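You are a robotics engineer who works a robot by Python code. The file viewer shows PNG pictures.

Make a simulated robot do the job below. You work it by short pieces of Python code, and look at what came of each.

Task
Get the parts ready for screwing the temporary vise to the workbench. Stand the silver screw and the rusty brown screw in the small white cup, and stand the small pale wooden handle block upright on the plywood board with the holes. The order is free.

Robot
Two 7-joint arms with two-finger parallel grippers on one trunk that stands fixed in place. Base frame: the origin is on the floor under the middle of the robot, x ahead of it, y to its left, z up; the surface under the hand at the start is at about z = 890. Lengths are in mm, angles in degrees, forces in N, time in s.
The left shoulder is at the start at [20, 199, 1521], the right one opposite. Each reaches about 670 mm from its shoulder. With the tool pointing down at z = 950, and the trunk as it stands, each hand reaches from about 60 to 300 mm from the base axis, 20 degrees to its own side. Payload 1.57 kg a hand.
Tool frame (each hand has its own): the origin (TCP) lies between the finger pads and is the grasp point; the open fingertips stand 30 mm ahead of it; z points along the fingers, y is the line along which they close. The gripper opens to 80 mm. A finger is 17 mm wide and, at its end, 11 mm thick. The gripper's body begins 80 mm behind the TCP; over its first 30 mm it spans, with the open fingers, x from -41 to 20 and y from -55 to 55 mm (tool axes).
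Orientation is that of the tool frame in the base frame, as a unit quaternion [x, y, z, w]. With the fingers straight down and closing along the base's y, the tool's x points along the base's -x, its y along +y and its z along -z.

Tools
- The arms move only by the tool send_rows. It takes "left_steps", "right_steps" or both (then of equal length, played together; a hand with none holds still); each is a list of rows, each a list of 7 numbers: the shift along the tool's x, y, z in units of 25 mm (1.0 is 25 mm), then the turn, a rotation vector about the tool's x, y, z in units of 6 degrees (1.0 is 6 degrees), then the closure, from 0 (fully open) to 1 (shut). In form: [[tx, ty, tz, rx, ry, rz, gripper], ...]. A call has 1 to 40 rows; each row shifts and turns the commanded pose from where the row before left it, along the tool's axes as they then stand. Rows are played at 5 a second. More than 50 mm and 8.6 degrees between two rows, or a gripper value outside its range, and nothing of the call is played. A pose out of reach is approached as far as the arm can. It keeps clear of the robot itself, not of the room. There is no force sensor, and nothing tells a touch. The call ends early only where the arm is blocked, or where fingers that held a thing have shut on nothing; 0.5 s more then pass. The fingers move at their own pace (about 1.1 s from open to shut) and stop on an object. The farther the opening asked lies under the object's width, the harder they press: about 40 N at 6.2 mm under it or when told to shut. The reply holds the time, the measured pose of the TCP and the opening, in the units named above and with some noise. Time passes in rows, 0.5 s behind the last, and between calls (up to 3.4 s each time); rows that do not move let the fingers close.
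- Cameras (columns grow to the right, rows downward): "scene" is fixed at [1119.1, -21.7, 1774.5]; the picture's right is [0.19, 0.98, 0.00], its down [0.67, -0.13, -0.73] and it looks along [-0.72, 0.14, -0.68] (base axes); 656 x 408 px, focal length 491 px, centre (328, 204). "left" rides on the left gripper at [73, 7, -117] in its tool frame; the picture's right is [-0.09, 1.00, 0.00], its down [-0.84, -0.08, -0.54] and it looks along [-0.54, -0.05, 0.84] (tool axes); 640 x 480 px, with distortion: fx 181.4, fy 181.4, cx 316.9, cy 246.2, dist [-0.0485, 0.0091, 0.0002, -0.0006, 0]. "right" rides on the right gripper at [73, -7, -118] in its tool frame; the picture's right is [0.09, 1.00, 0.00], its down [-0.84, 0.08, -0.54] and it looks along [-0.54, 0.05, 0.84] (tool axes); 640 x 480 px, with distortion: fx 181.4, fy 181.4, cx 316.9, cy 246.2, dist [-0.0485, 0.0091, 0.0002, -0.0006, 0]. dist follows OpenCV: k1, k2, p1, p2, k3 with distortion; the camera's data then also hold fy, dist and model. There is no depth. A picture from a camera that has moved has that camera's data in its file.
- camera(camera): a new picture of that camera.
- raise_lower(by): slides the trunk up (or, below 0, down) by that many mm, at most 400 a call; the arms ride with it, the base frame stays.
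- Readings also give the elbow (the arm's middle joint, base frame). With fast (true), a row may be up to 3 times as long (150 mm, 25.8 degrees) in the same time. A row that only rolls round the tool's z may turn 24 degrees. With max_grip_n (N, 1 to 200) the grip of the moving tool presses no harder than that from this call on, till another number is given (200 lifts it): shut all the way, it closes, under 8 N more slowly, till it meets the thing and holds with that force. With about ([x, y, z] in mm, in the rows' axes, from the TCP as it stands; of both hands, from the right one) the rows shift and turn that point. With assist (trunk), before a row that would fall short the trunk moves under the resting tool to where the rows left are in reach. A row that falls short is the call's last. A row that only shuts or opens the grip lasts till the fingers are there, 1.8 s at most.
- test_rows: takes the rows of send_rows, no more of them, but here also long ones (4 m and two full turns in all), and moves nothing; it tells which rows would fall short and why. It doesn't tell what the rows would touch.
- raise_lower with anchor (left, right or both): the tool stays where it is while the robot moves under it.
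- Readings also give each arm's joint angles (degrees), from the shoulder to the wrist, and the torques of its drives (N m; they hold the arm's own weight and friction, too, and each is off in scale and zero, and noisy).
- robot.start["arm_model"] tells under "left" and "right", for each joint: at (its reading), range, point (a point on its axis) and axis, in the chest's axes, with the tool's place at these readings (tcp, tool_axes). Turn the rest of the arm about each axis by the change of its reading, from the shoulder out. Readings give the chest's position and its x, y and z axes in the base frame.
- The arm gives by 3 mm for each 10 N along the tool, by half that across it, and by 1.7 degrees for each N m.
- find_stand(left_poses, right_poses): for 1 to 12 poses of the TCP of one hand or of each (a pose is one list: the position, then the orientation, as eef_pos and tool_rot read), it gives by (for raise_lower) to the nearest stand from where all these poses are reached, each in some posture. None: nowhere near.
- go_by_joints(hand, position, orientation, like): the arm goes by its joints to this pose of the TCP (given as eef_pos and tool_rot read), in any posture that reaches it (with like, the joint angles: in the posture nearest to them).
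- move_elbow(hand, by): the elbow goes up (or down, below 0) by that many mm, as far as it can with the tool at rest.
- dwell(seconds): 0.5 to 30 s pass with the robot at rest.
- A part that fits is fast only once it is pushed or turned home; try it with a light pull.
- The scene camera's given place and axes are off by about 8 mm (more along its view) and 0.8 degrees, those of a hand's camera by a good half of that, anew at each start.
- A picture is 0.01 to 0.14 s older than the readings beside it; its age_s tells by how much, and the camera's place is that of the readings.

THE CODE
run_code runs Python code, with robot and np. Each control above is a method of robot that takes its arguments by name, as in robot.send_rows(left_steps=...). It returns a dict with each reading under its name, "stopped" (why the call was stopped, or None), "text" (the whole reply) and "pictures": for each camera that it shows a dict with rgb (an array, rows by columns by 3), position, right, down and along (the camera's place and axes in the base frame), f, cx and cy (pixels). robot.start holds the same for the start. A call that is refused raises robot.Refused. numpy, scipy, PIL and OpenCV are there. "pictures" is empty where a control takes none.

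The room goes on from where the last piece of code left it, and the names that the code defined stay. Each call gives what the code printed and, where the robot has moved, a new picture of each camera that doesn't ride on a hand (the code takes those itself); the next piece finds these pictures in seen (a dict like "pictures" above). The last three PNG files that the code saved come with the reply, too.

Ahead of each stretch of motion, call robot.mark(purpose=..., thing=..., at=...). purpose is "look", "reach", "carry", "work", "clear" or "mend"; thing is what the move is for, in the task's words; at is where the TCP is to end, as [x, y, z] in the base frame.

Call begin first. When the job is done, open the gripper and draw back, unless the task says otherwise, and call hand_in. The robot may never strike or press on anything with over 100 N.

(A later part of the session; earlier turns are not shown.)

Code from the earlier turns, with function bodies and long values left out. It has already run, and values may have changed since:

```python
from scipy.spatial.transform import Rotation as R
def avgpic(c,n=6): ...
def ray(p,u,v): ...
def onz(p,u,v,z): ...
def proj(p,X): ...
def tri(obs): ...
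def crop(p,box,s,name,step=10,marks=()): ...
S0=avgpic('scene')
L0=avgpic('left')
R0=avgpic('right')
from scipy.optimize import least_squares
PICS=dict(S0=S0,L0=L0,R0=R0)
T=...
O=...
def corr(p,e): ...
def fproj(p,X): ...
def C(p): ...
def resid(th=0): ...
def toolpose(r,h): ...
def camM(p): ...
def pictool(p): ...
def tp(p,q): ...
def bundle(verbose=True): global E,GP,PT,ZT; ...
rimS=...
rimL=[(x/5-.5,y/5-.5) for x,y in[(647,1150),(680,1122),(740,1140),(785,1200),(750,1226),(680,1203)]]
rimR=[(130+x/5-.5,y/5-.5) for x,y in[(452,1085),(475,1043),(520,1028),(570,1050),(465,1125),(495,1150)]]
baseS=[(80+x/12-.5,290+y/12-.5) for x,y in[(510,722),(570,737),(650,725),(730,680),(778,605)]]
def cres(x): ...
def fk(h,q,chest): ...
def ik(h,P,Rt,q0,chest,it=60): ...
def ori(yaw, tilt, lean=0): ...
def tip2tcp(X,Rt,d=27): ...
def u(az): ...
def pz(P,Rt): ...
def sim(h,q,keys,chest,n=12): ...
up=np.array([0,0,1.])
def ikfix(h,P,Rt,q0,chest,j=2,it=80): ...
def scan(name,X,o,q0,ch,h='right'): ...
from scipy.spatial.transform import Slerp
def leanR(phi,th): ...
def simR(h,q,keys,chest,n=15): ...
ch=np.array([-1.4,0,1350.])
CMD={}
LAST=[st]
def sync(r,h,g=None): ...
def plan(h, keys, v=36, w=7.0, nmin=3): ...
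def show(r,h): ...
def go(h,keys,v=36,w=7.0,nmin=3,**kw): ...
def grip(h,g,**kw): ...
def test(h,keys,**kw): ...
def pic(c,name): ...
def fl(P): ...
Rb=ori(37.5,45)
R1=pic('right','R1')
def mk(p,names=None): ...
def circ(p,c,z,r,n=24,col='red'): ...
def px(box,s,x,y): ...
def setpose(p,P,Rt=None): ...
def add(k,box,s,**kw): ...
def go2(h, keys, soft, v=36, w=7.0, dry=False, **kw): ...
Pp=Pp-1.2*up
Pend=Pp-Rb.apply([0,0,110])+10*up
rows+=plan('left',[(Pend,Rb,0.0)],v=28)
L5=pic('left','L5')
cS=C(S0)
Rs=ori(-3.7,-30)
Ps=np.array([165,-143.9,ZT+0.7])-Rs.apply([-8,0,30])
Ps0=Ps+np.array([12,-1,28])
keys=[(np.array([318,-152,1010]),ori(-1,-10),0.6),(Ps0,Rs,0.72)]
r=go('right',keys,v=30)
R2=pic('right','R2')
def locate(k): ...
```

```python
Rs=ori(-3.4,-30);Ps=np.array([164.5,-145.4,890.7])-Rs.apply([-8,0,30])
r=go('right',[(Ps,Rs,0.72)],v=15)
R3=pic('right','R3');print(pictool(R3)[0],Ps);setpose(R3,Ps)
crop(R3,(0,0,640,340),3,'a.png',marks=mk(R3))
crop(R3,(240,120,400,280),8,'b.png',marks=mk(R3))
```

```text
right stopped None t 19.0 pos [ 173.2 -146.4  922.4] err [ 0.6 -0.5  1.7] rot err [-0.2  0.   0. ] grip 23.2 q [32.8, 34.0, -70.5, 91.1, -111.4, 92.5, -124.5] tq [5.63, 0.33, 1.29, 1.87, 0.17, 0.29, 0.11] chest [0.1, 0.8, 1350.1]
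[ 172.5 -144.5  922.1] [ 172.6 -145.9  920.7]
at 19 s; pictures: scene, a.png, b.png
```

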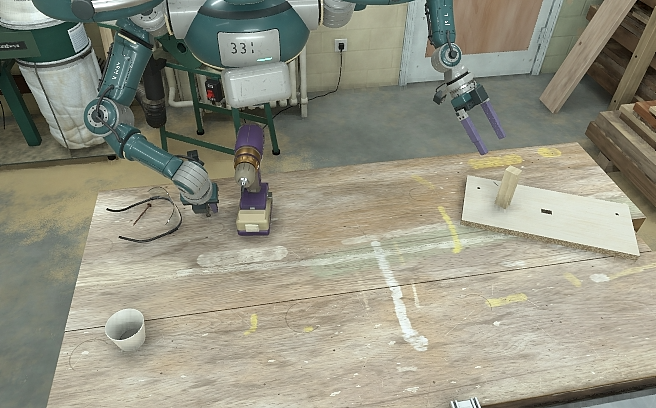

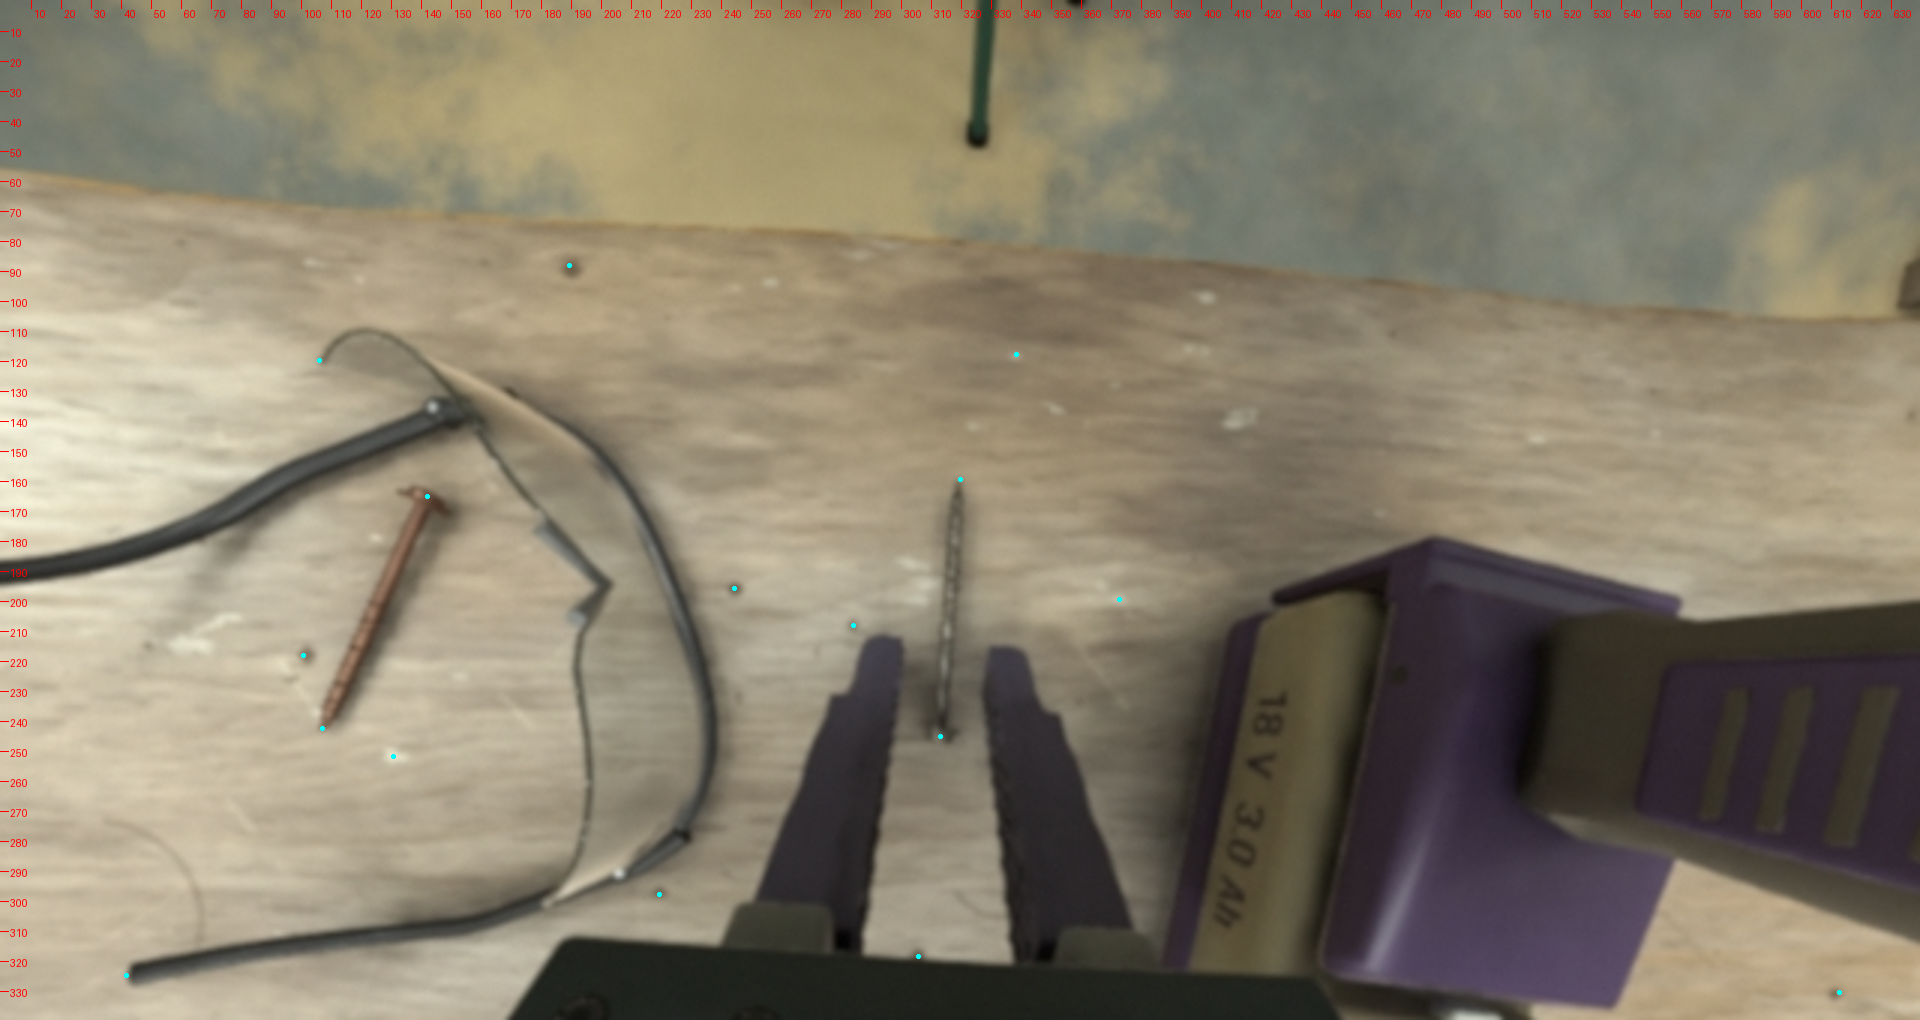

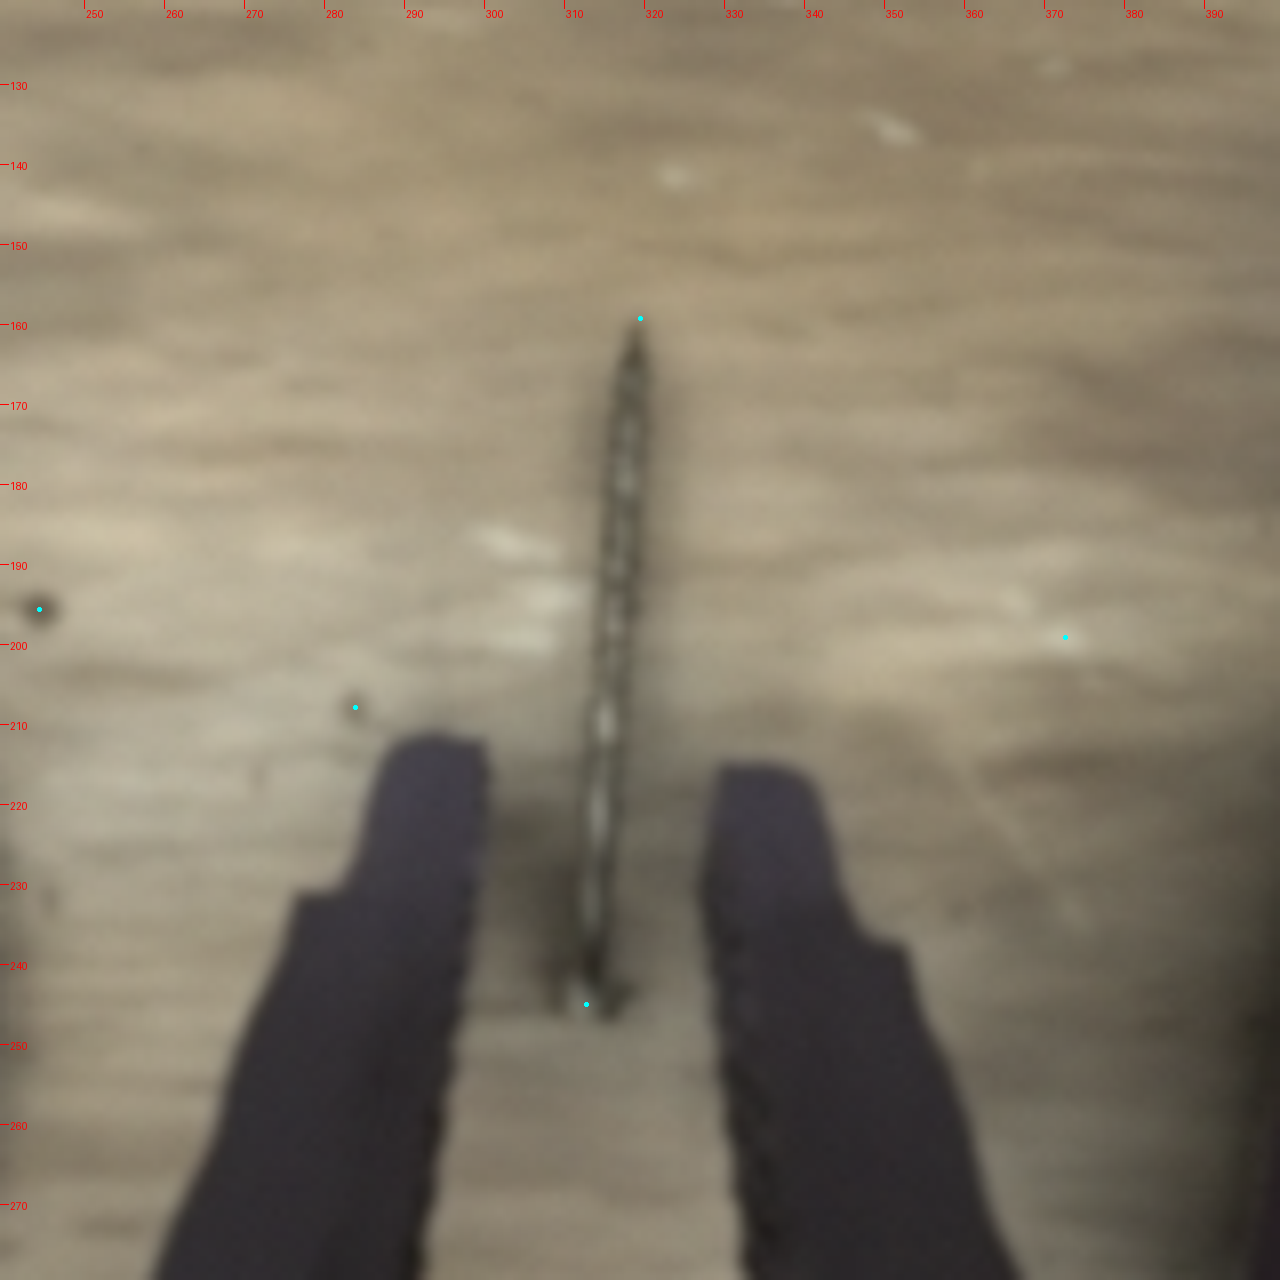

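```python
Ps=Ps-0.6*up
r=robot.send_rows(right_steps=[[float(x) for x in np.r_[Rs.inv().apply(-0.6*up)/25,0,0,0,0.8]],[0,0,0,0,0,0,1]],max_grip_n=20)
CMD['right']=[Ps,Rs,1.0];show(r,'right');LAST[0]=r
R4=pic('right','R4');print(pictool(R4)[0],Ps);setpose(R4,Ps)
crop(R4,(240,120,400,280),8,'b.png',marks=mk(R4))
cS,cL,cR=C(S0),C(L0),C(R0)
rimR1=[px((40,0),4,x,y) for x,y in[(522,1040),(535,1008),(590,992),(650,1008),(535,1075),(575,1113)]]
def cres(x):
    r=[]
    for p,pts,w in((cS,rimS,1),(cL,rimL,.4),(cR,rimR[:5],.5),(C(R1),rimR1,.7)):
        r+=[w*(np.linalg.norm(onz(p,u_,v,x[2])[:2]-x[:2])-x[3]) for u_,v in pts]
    r+=[np.linalg.norm(onz(cS,u_,v,ZT)[:2]-x[:2])-x[4] for u_,v in baseS]
    return r
s=least_squares(cres,[520,-305,950,37,26]);print('cup',s.x)
flo=[px((80,290),12,x,y) for x,y in[(484,585),(505,545),(550,503),(600,478)]]
for z in(892,895,898):print(z,[round(np.linalg.norm(onz(cS,a,b,z)[:2]-s.x[:2]),1) for a,b in flo])
```

```text
right stopped None t 20.7 pos [ 171.  -146.5  921.1] err [-1.6 -0.6  1. ] rot err [-0.2  0.   0. ] grip 3.1 q [32.7, 33.9, -70.5, 90.8, -111.5, 92.4, -124.6] tq [5.67, 0.54, 1.3, 1.86, 0.2, 0.3, 0.01] chest [0.1, 0.8, 1350.1]
[ 173.3 -145.6  920.8] [ 172.6 -145.9  920.1]
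cup [ 505.1 -297.7  944.    36.    27.6]
892 [np.float64(22.4), np.float64(22.3), np.float64(22.0), np.float64(21.8)]
895 [np.float64(21.2), np.float64(20.5), np.float64(19.7), np.float64(19.6)]
898 [np.float64(20.1), np.float64(18.7), np.float64(17.5), np.float64(17.3)]
at 21 s; pictures: scene, b.png
```

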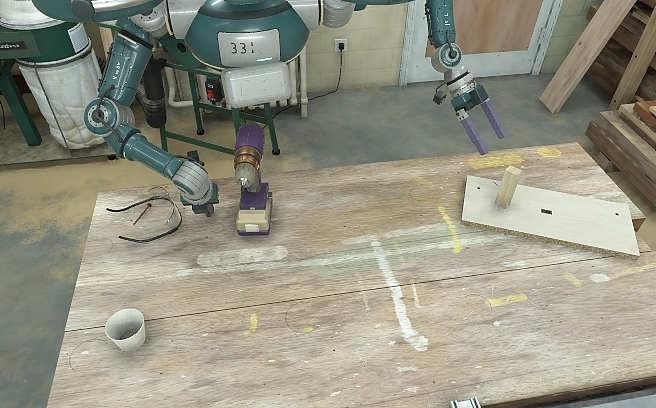

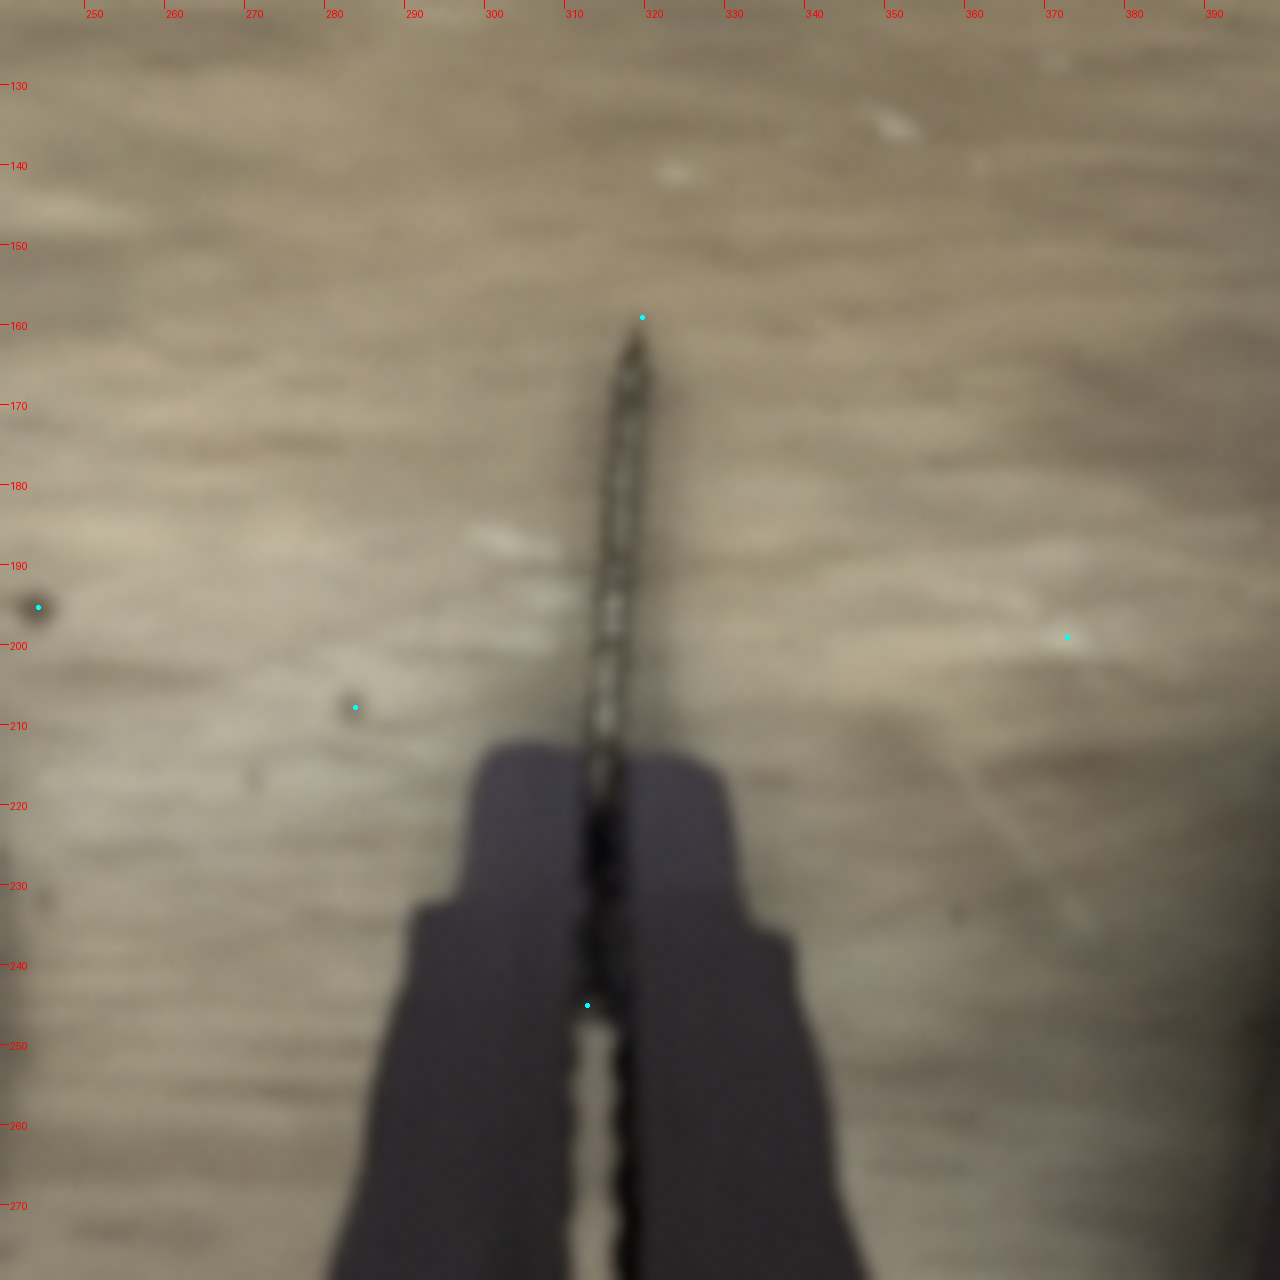

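```python
CUP=np.array([505.1,-297.7])
def fingerpts(w):
    pts=[]
    for z in np.linspace(-80,30,56):
        th=11 if z>5 else 15
        for x in np.linspace(-8.5,8.5,7):
            for y in np.linspace(0,th,4):
                for s_ in(-1,1): pts.append((x,s_*(w/2+y),z))
    return np.array(pts)
def cupdist(X):
    q=np.c_[np.linalg.norm(X[:,:2]-CUP,axis=1),X[:,2]];a=np.array([27,892.]);b=np.array([35.2,943.2]);t=np.clip((q-a)@(b-a)/((b-a)@(b-a)),0,1)
    return (np.linalg.norm(q-a-t[:,None]*(b-a),axis=1)-0.8).min()
def place(tipT,headT,R0_,phi,th,tipxy,z):
    a=R0_.apply(headT-tipT);a/=np.linalg.norm(a)
    ax=np.cross(a,up);Rv=R.from_rotvec(ax/np.linalg.norm(ax)*np.arccos(a@up))*R0_
    Rt=leanR(phi,th)*Rv;return np.r_[tipxy,z]-Rt.apply(tipT),Rt
tipT=Rs.inv().apply(np.array([102.5,-141.5,891.5])-Ps-0.5*up);headT=Rs.inv().apply(np.array([178,-146,895.5])-Ps-0.5*up);print(tipT,headT)
for yaw in(-5,-15):
  for phi in(-30,-45):
    for th,off in((27,3),(23,3),(20,5),(16,8)):
        P_,R_=place(tipT,headT,ori(yaw,60),phi,th,CUP+off*u(phi)[:2],893)
        q,e=ik('right',P_,R_,[42,40,-65,55,-130,30,-140],ch)
        print(yaw,phi,th,off,[round(cupdist(P_+R_.apply(fingerpts(w))),1) for w in(3,14)],round(cupdist(P_+R_.apply(np.linspace(tipT,headT,60)))-2,1),np.round(q),round(e,1))
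```

```text
[46.2  0.2 60.3] [-17.3   0.2  19. ]
-5 -30 27 3 [np.float64(-0.7), np.float64(-0.6)] 3.1 [  59.   36.  -83.   39.  -90.   30. -171.] 1.4
-5 -30 23 3 [np.float64(1.0), np.float64(-0.8)] 7.2 [  50.   38.  -66.   49. -114.   31. -161.] 0.0
-5 -30 20 5 [np.float64(2.2), np.float64(-0.7)] 8.4 [  48.   40.  -66.   53. -122.   28. -153.] 0.0
-5 -30 16 8 [np.float64(3.8), np.float64(0.2)] 9.5 [  45.   42.  -65.   58. -135.   26. -142.] 0.0
-5 -45 27 3 [np.float64(-0.7), np.float64(-0.8)] 3.1 [  53.   41.  -76.   45.  -90.   25. -171.] 5.1
-5 -45 23 3 [np.float64(-0.7), np.float64(-0.8)] 7.2 [  46.   41.  -64.   50. -106.   25. -166.] 0.0
-5 -45 20 5 [np.float64(0.3), np.float64(-0.7)] 8.4 [  45.   43.  -66.   55. -116.   22. -156.] 0.0
-5 -45 16 8 [np.float64(2.0), np.float64(-0.6)] 9.5 [  42.   44.  -65.   59. -132.   21. -142.] 0.0
-15 -30 27 3 [np.float64(-0.5), np.float64(-0.5)] 3.1 [  54.   32.  -65.   43. -125.   40. -147.] 0.0
-15 -30 23 3 [np.float64(2.1), np.float64(-0.2)] 7.2 [  50.   35.  -65.   52. -136.   39. -136.] 0.0
-15 -30 20 5 [np.float64(3.7), np.float64(1.1)] 8.4 [  47.   37.  -64.   57. -143.   39. -130.] 0.0
-15 -30 16 8 [np.float64(5.2), np.float64(2.2)] 9.5 [  44.   38.  -62.   61. -153.   38. -122.] 0.0
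-15 -45 27 3 [np.float64(-0.8), np.float64(-0.7)] 3.1 [  50.   37.  -64.   48. -120.   34. -146.] 0.0
-15 -45 23 3 [np.float64(0.3), np.float64(-0.6)] 7.2 [  46.   39.  -63.   56. -134.   34. -135.] 0.0
-15 -45 20 5 [np.float64(1.5), np.float64(-0.6)] 8.4 [  44.   40.  -62.   59. -142.   33. -128.] 0.0
-15 -45 16 8 [np.float64(3.2), np.float64(-0.2)] 9.5 [  41.   40.  -60.   63. -153.   34. -120.] 0.0
at 21 s; pictures: none, as the robot has not moved
```

```python
for yaw,phi,th,off in((-15,-35,18,2),(-15,-45,16,3),(-15,-55,15,3),(-12,-50,17,2),(-15,-40,19,2)):
    P_,R_=place(tipT,headT,ori(yaw,60),phi,th,CUP+off*u(phi)[:2],893)
    q,e=ik('right',P_,R_,[42,40,-65,55,-130,30,-140],ch)
    print(yaw,phi,th,off,[float(round(cupdist(P_+R_.apply(fingerpts(w))),1)) for w in(3,14)],round(cupdist(P_+R_.apply(np.linspace(tipT,headT,60)))-2,1),np.round(q),round(e,1))
Pc1,Rc1=place(tipT,headT,ori(-12,60),-45,17,CUP+2*u(-45)[:2],893)
sl=Slerp([0,1],R.concatenate([Rs,Rc1]))
ax1=Rc1.apply(headT-tipT);ax1/=np.linalg.norm(ax1)
Pc1a=Pc1+72*up
keys=[(Ps+[10,-2,30],Rs,1),(Ps+[60,-25,80],sl(0.12),1),(np.array([370,-240,1032]),sl(0.55),1),(Pc1a,Rc1,1)]
test('right',keys+[(Pc1,Rc1,1)])
simR('right',r['right_joint angles'],[(Ps,Rs)]+[k[:2] for k in keys]+[(Pc1,Rc1)],ch)
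def trace(h,rows):
    P,Rt=CMD[h][:2];out=[]
    for w in rows:
        P=P+Rt.apply(np.array(w[:3])*25);Rt=Rt*R.from_rotvec(np.radians(np.array(w[3:6])*6));out.append((P,Rt))
    return out
for P_,R_ in trace('right',plan('right',keys)): print(P_+R_.apply(tipT),P_+R_.apply([0,0,-210]))
```

```text
-15 -35 18 2 [6.7, 3.4] 13.3 [  44.   39.  -62.   62. -149.   38. -124.] 0.0
-15 -45 16 3 [6.7, 2.8] 14.3 [  40.   40.  -60.   65. -155.   35. -119.] 0.0
-15 -55 15 3 [6.7, 2.4] 15.3 [  36.   41.  -57.   67. -160.   32. -115.] 0.0
-12 -50 17 2 [5.6, 1.4] 14.3 [  40.   42.  -60.   64. -149.   29. -124.] 0.0
-15 -40 19 2 [5.1, 1.6] 12.3 [  44.   40.  -62.   61. -146.   36. -125.] 0.0
every row is in reach
[ 182.6 -147.9  950.1] [  36.   36.  -68.   95. -108.   97. -122.] min j5 -111 err 0.0 jump 0 elb [ 148. -319. 1186.] wr [ 287. -154. 1132.]
[ 232.6 -170.9 1000.1] [  42.   42.  -63.  103. -106.  100. -121.] min j5 -108 err 0.0 jump 1 elb [ 157. -341. 1214.] wr [ 308. -179. 1196.]
[ 370 -240 1032] [  46.   51.  -57.  100. -122.   82. -128.] min j5 -122 err 0.0 jump 2 elb [ 149. -372. 1245.] wr [ 332. -246. 1238.]
[ 497.2 -309.5 1039.7] [  41.   49.  -52.   81. -144.   46. -128.] min j5 -144 err 0.0 jump 3 elb [ 144. -367. 1232.] wr [ 353. -301. 1192.]
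[ 497.2 -309.5  967.7] [  38.   40.  -55.   64. -149.   32. -130.] min j5 -149 err 0.0 jump 1 elb [ 151. -338. 1205.] wr [ 353. -301. 1120.]
[ 105.5 -141.9  902.9] [ 280.3 -152.5 1113.8]
[ 115.1 -144.   924.5] [ 287.7 -154.9 1137.3]
[ 138.2 -152.2  946.1] [ 295.6 -164.8 1170.3]
[ 166.2 -164.   960.2] [ 307.6 -178.  1194.8]
[ 197.  -175.4  963.5] [ 311.7 -191.2 1212. ]
[ 230.9 -188.3  965.2] [ 316.8 -205.2 1225.1]
[ 266.5 -202.1  965.9] [ 322.5 -219.5 1233.8]
[ 302.5 -216.2  965.7] [ 327.9 -233.4 1238.2]
[ 337.4 -229.9  964.7] [ 331.9 -246.3 1238.4]
[ 371.4 -243.3  963.7] [ 335.1 -258.1 1235.1]
[ 405.1 -256.8  963.3] [ 338.5 -269.4 1229. ]
[ 438.4 -270.4  963.5] [ 342.4 -280.1 1220.1]
[ 471.2 -284.   964. ] [ 347.  -290.4 1208.4]
[ 495.4 -294.3  964.7] [ 351.1 -297.7 1197.8]
[ 506.5 -299.1  965. ] [ 353.2 -301.1 1192.3]
at 21 s; pictures: scene
```

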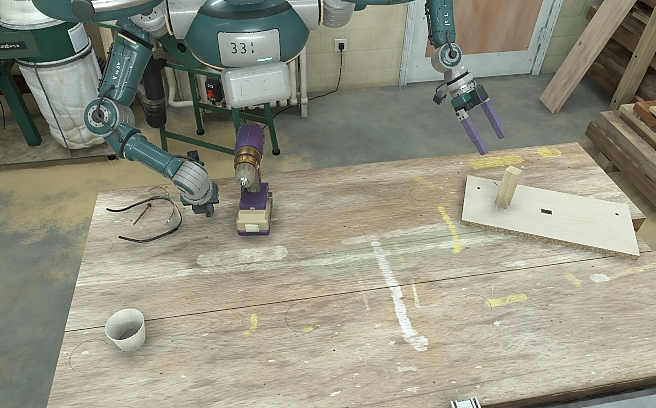

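```python
Pc1,Rc1=place(tipT,headT,ori(-15,60),-40,17,CUP+2*u(-40)[:2],893)
sl=Slerp([0,1],R.concatenate([Rs,Rc1]));Pc1a=Pc1+70*up
keys=[(Ps+[10,-2,30],Rs,1),(Ps+[60,-25,80],sl(0.12),1),(np.array([370,-240,1038]),sl(0.55),1),(Pc1a,Rc1,1)]
robot.mark(purpose='carry',thing='silver screw',at=fl(Pc1))
r=go('right',keys,v=32,w=6.5)
R5=pic('right','R5');print(pictool(R5)[0],Pc1a);setpose(R5,(pictool(R5)[0]+np.array(r['right_eef_pos'])+2*Pc1a)/4)
S1=pic('scene','S1')
def scr(p,P_,R_): return [(*fproj(C(p),P_+R_.apply(q))[0],'lime') for q in(tipT,headT)]
crop(R5,(230,90,410,270),7,'a.png',marks=circ(R5,CUP,944,36)+circ(R5,CUP,892,22.2,col='blue')+scr(R5,*pictool(R5)))
crop(S1,(70,240,180,360),10,'b.png',marks=circ(S1,CUP,944,36)+circ(S1,CUP,892,22.2,col='blue')+scr(S1,*pictool(R5)))
```

```text
right stopped None t 24.3 pos [ 499.9 -307.7 1039.2] err [ 1. -1.  1.] rot err [-0.   0.   0.3] grip 3.6 q [43.4, 47.2, -54.2, 80.5, -147.5, 50.1, -124.6] tq [9.2, 2.29, 2.18, 1.33, -0.33, -0.33, -0.04] chest [-0.3, -0.0, 1350.3]
[ 499.9 -307.  1037.9] [ 498.9 -306.7 1038.2]
at 24 s; pictures: scene, a.png, b.png
```

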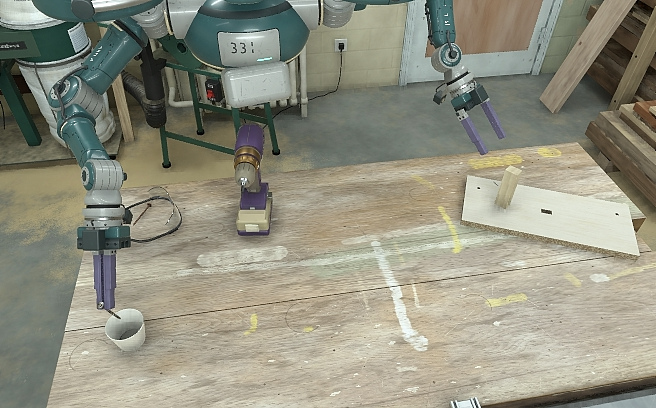

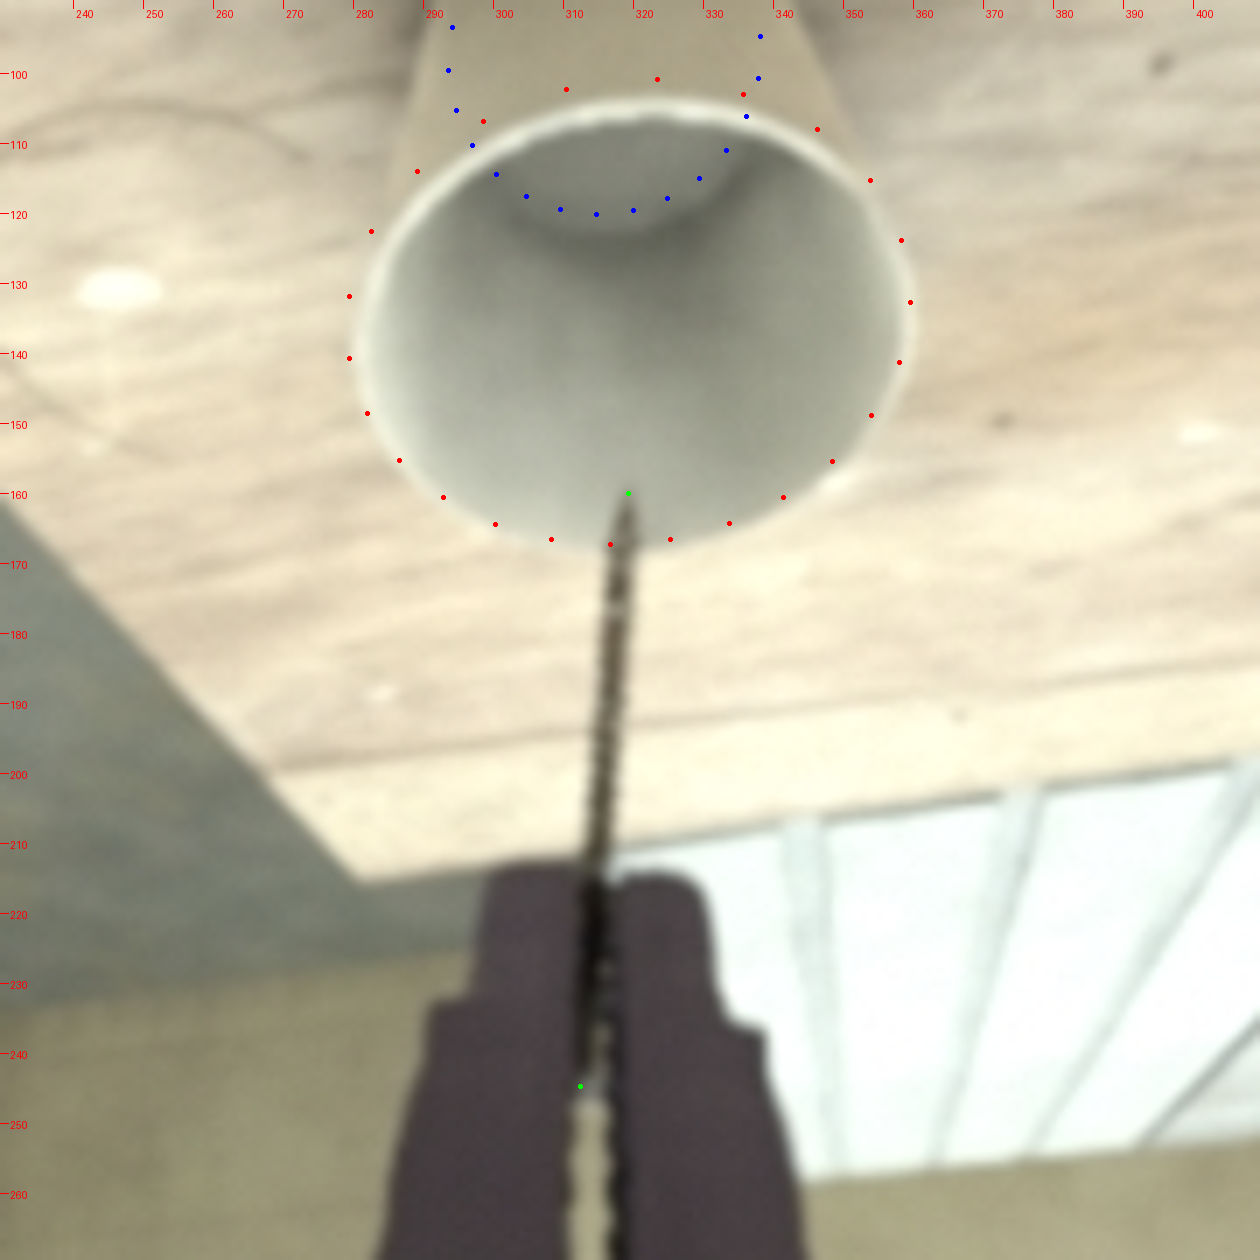

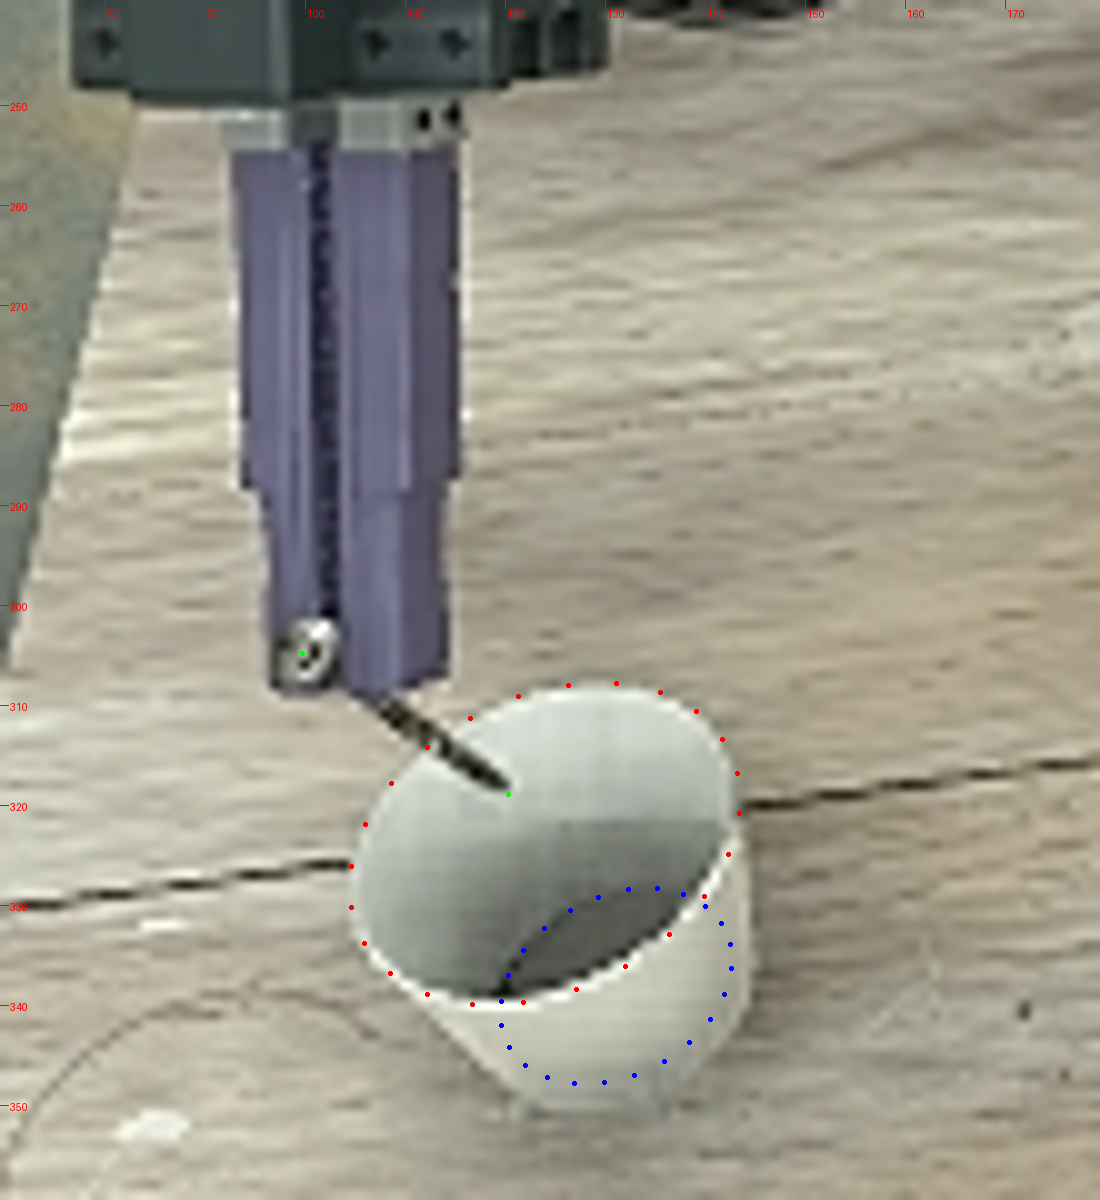

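```python
rim5=[px((230,90),7,x,y) for x,y in[(352,345),(375,245),(440,168),(540,114),(650,97),(760,115),(850,175),(905,260),(917,335),(885,425),(800,502),(700,543),(560,543),(450,505),(380,430)]]
flo5=[px((230,90),7,x,y) for x,y in[(490,178),(520,210),(565,230),(620,234),(680,217),(730,177),(752,145)]]
def cres(x):
    r=[]
    for p,pts,w in((cS,rimS,1),(C(R5),rim5,1),(C(R1),rimR1,.5)):
        r+=[w*(np.linalg.norm(onz(p,u_,v,x[2])[:2]-x[:2])-x[3]) for u_,v in pts]
    for p,pts in((cS,flo),(C(R5),flo5)): r+=[np.linalg.norm(onz(p,u_,v,x[4])[:2]-x[:2])-x[5] for u_,v in pts]
    return r
s=least_squares(cres,[505,-297,945,36,893,22]);print('cup',s.x,np.abs(s.fun).max())
t,Rt=pictool(R5)
X,e=tri([(C(R5),*px((230,90),7,628,492)),(C(S1),*px((70,240),10,513,791))]);print(X,e,Rt.inv().apply(X-t))
```

```text
cup [ 506.1 -297.   945.    36.   894.5   22.3] 1.383982727598557
[ 506.7 -299.1  963.3] [0.35097949235671166, 0.35097949235676795] [46.7  0.5 59.8]
at 24 s; pictures: none, as the robot has not moved
```

```python
CUP=s.x[:2].copy()
Pc1=Pc1a+np.array([0.5,0.7,-68.5])
r=go('right',[(Pc1,Rc1,1)],v=16)
R6=pic('right','R6');print(pictool(R6)[0],Pc1);setpose(R6,(pictool(R6)[0]+np.array(r['right_eef_pos'])+2*Pc1)/4)
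S2=pic('scene','S2')
crop(R6,(230,110,410,290),7,'a.png',marks=circ(R6,CUP,945,36)+scr(R6,*pictool(R6)))
crop(S2,(70,240,180,360),10,'b.png',marks=circ(S2,CUP,945,36)+scr(S2,*pictool(R6)))
print([cupdist(Pc1-up+Rc1.apply(fingerpts(w))) for w in(3,13,16)])
```

```text
right stopped None t 26.1 pos [ 498.4 -306.7  970.3] err [-1.  -0.7  0.6] rot err [-0.2  0.1  0.2] grip 3.6 q [39.7, 39.4, -56.7, 64.8, -152.7, 37.5, -124.0] tq [7.96, 2.3, 1.91, 1.71, -0.33, -0.34, 0.09] chest [-0.3, -0.0, 1350.3]
[ 498.9 -306.3  970.5] [ 499.4 -306.   969.7]
[np.float64(7.559805467948739), np.float64(4.242673120719967), np.float64(3.171623459228508)]
at 26 s; pictures: scene, a.png, b.png
```

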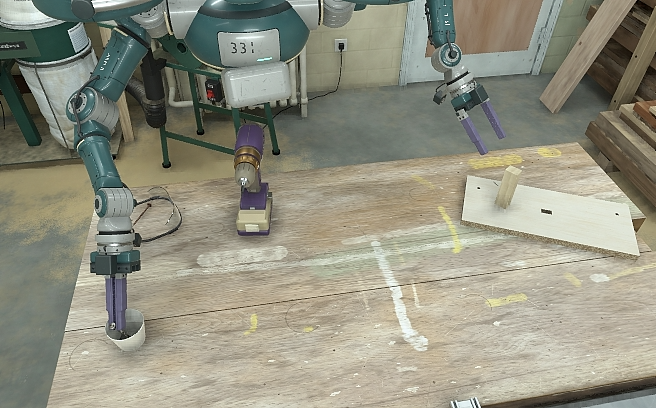

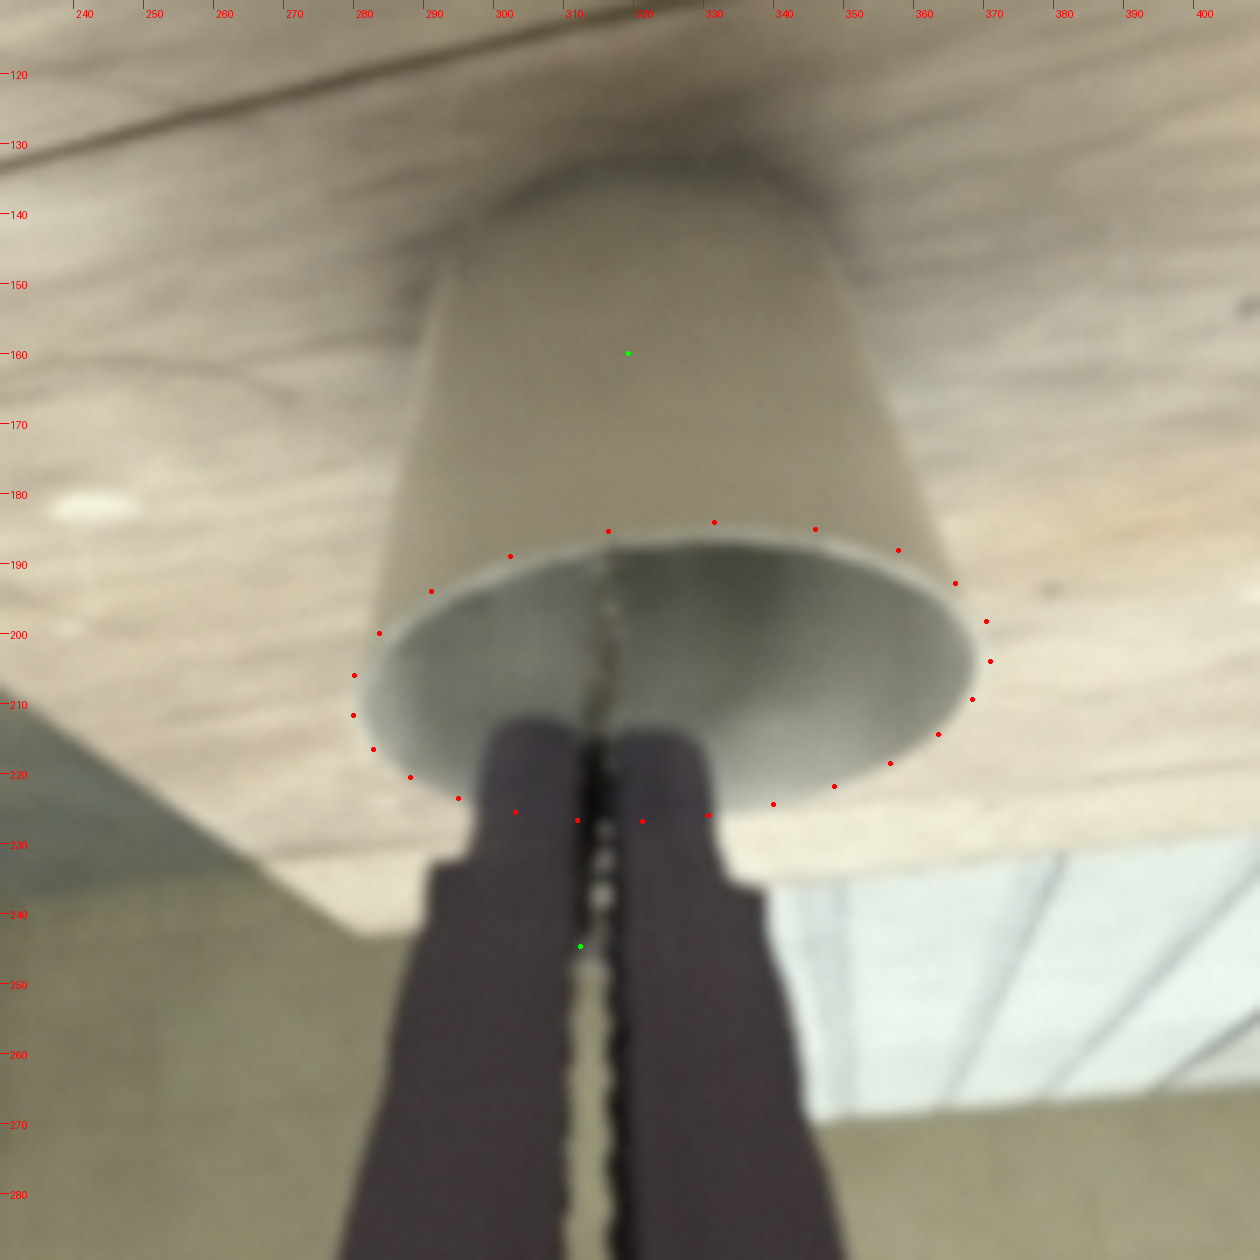

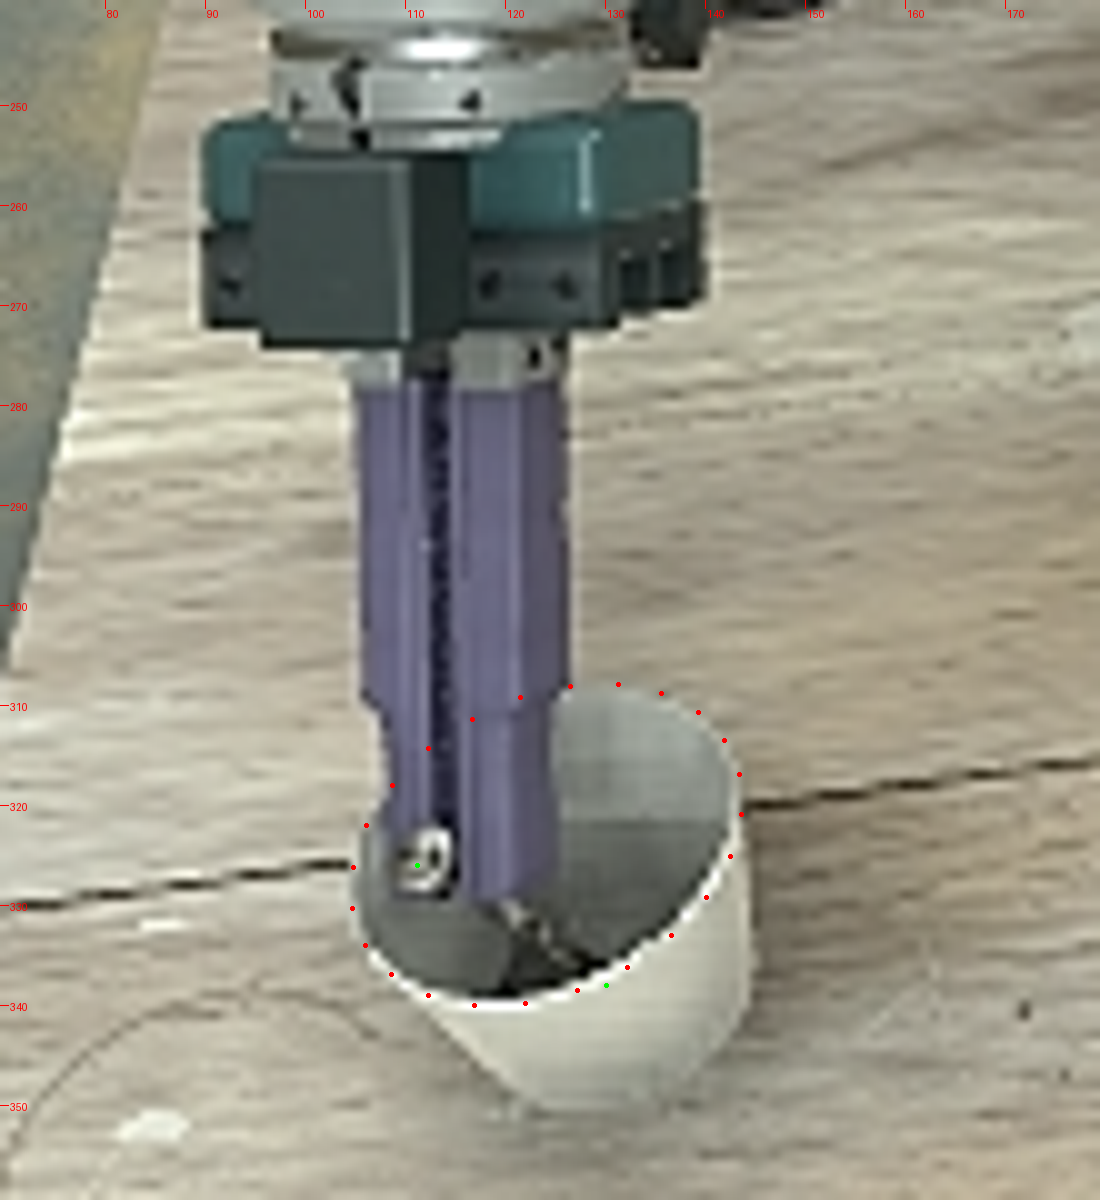

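```python
Pc1=Pc1-1.0*up
Pback=Pc1-Rc1.apply([0,0,50])
robot.mark(purpose='clear',thing='silver screw',at=fl(Pback))
r=robot.send_rows(right_steps=[[float(x) for x in np.r_[Rc1.inv().apply(-1.0*up)/25,0,0,0,1]],[0,0,0,0,0,0,0.82]])
CMD['right']=[Pc1,Rc1,0.82];show(r,'right');LAST[0]=r
R7=pic('right','R7');S3=pic('scene','S3')
crop(R7,(230,110,410,290),6,'a.png')
crop(S3,(70,280,180,360),10,'b.png')
```

```text
right stopped None t 27.0 pos [ 498.6 -305.8  967.9] err [-0.8  0.2 -0.8] rot err [-0.2  0.   0.1] grip 14.4 q [39.7, 39.1, -56.7, 64.4, -152.9, 37.3, -123.9] tq [8.12, 1.89, 1.8, 1.26, -0.31, -0.45, 0.02] chest [-0.3, -0.0, 1350.2]
at 27 s; pictures: scene, a.png, b.png
```

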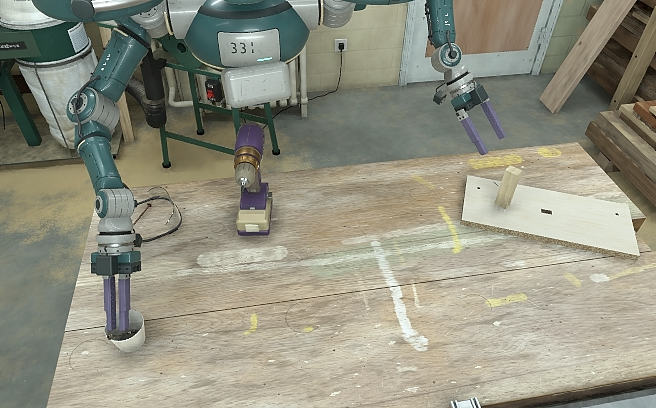

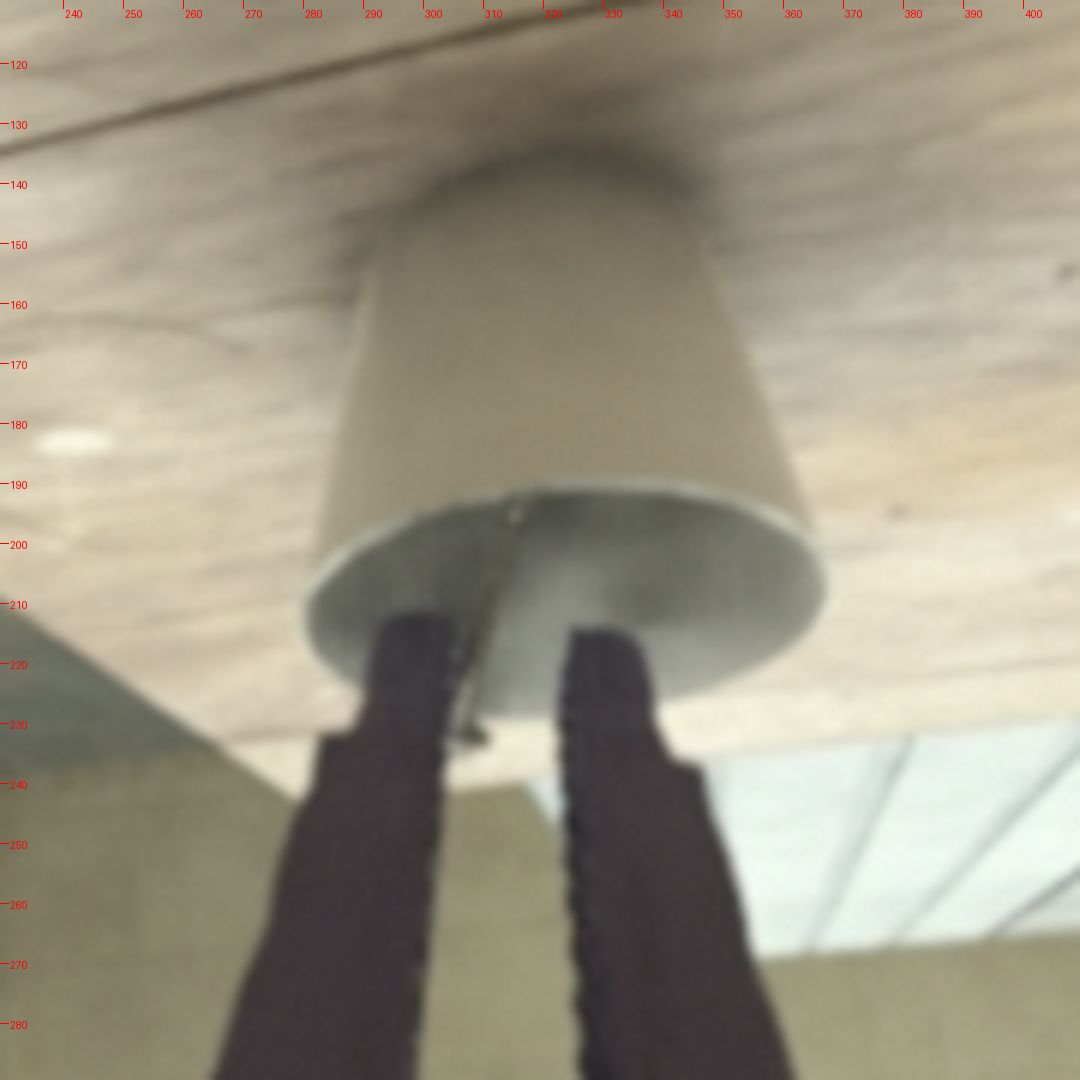

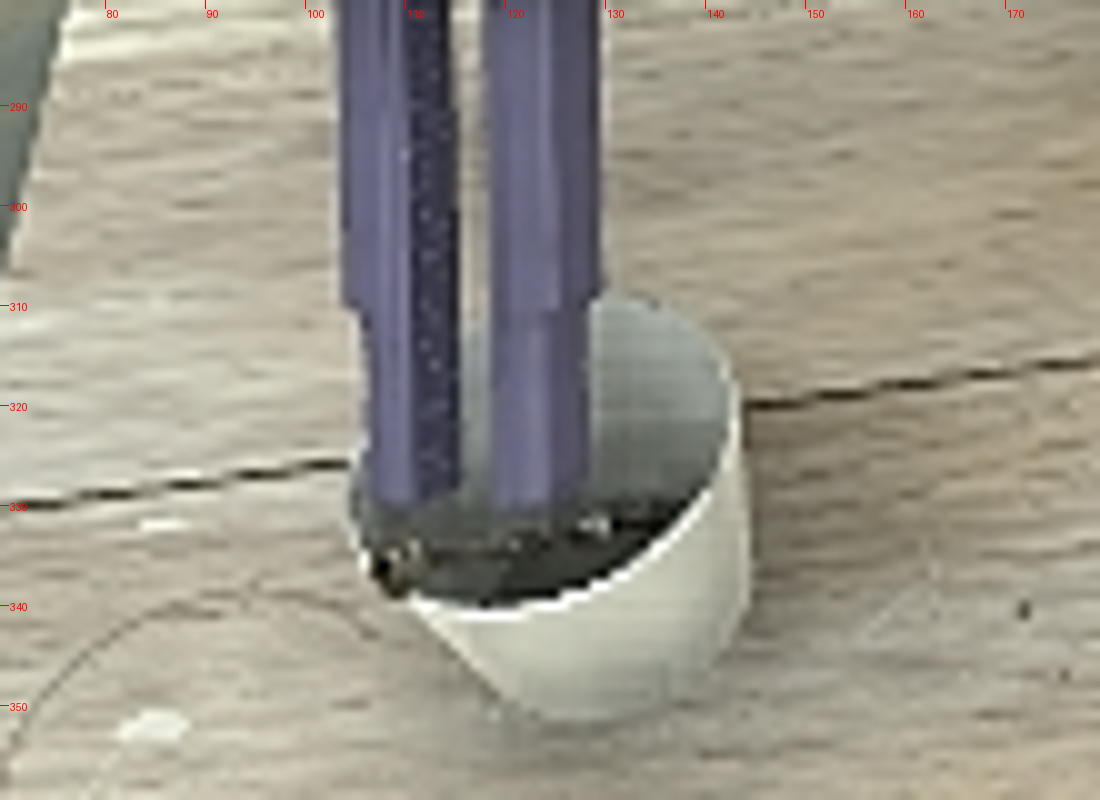

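```python
Pback=Pc1-Rc1.apply([0,0,60])+10*up
robot.mark(purpose='clear',thing='silver screw',at=fl(Pback))
r=go('right',[(Pback,Rc1,0.82)],v=25)
R8=pic('right','R8');S4=pic('scene','S4');setpose(R8,(pictool(R8)[0]+np.array(r['right_eef_pos'])+2*Pback)/4)
crop(R8,(260,100,390,220),9,'a.png',marks=circ(R8,CUP,945,36))
crop(S4,(90,295,160,360),16,'b.png',marks=circ(S4,CUP,945,36))
```

```text
right stopped None t 28.3 pos [ 459.1 -300.8 1022.9] err [-0.6 -0.4 -0.4] rot err [-0.   0.   0.3] grip 14.4 q [35.2, 52.9, -53.7, 92.9, -154.0, 51.5, -115.1] tq [6.76, 2.44, 2.38, 1.46, -0.33, -0.3, -0.01] chest [-0.3, -0.1, 1350.3]
at 28 s; pictures: scene, a.png, b.png
```

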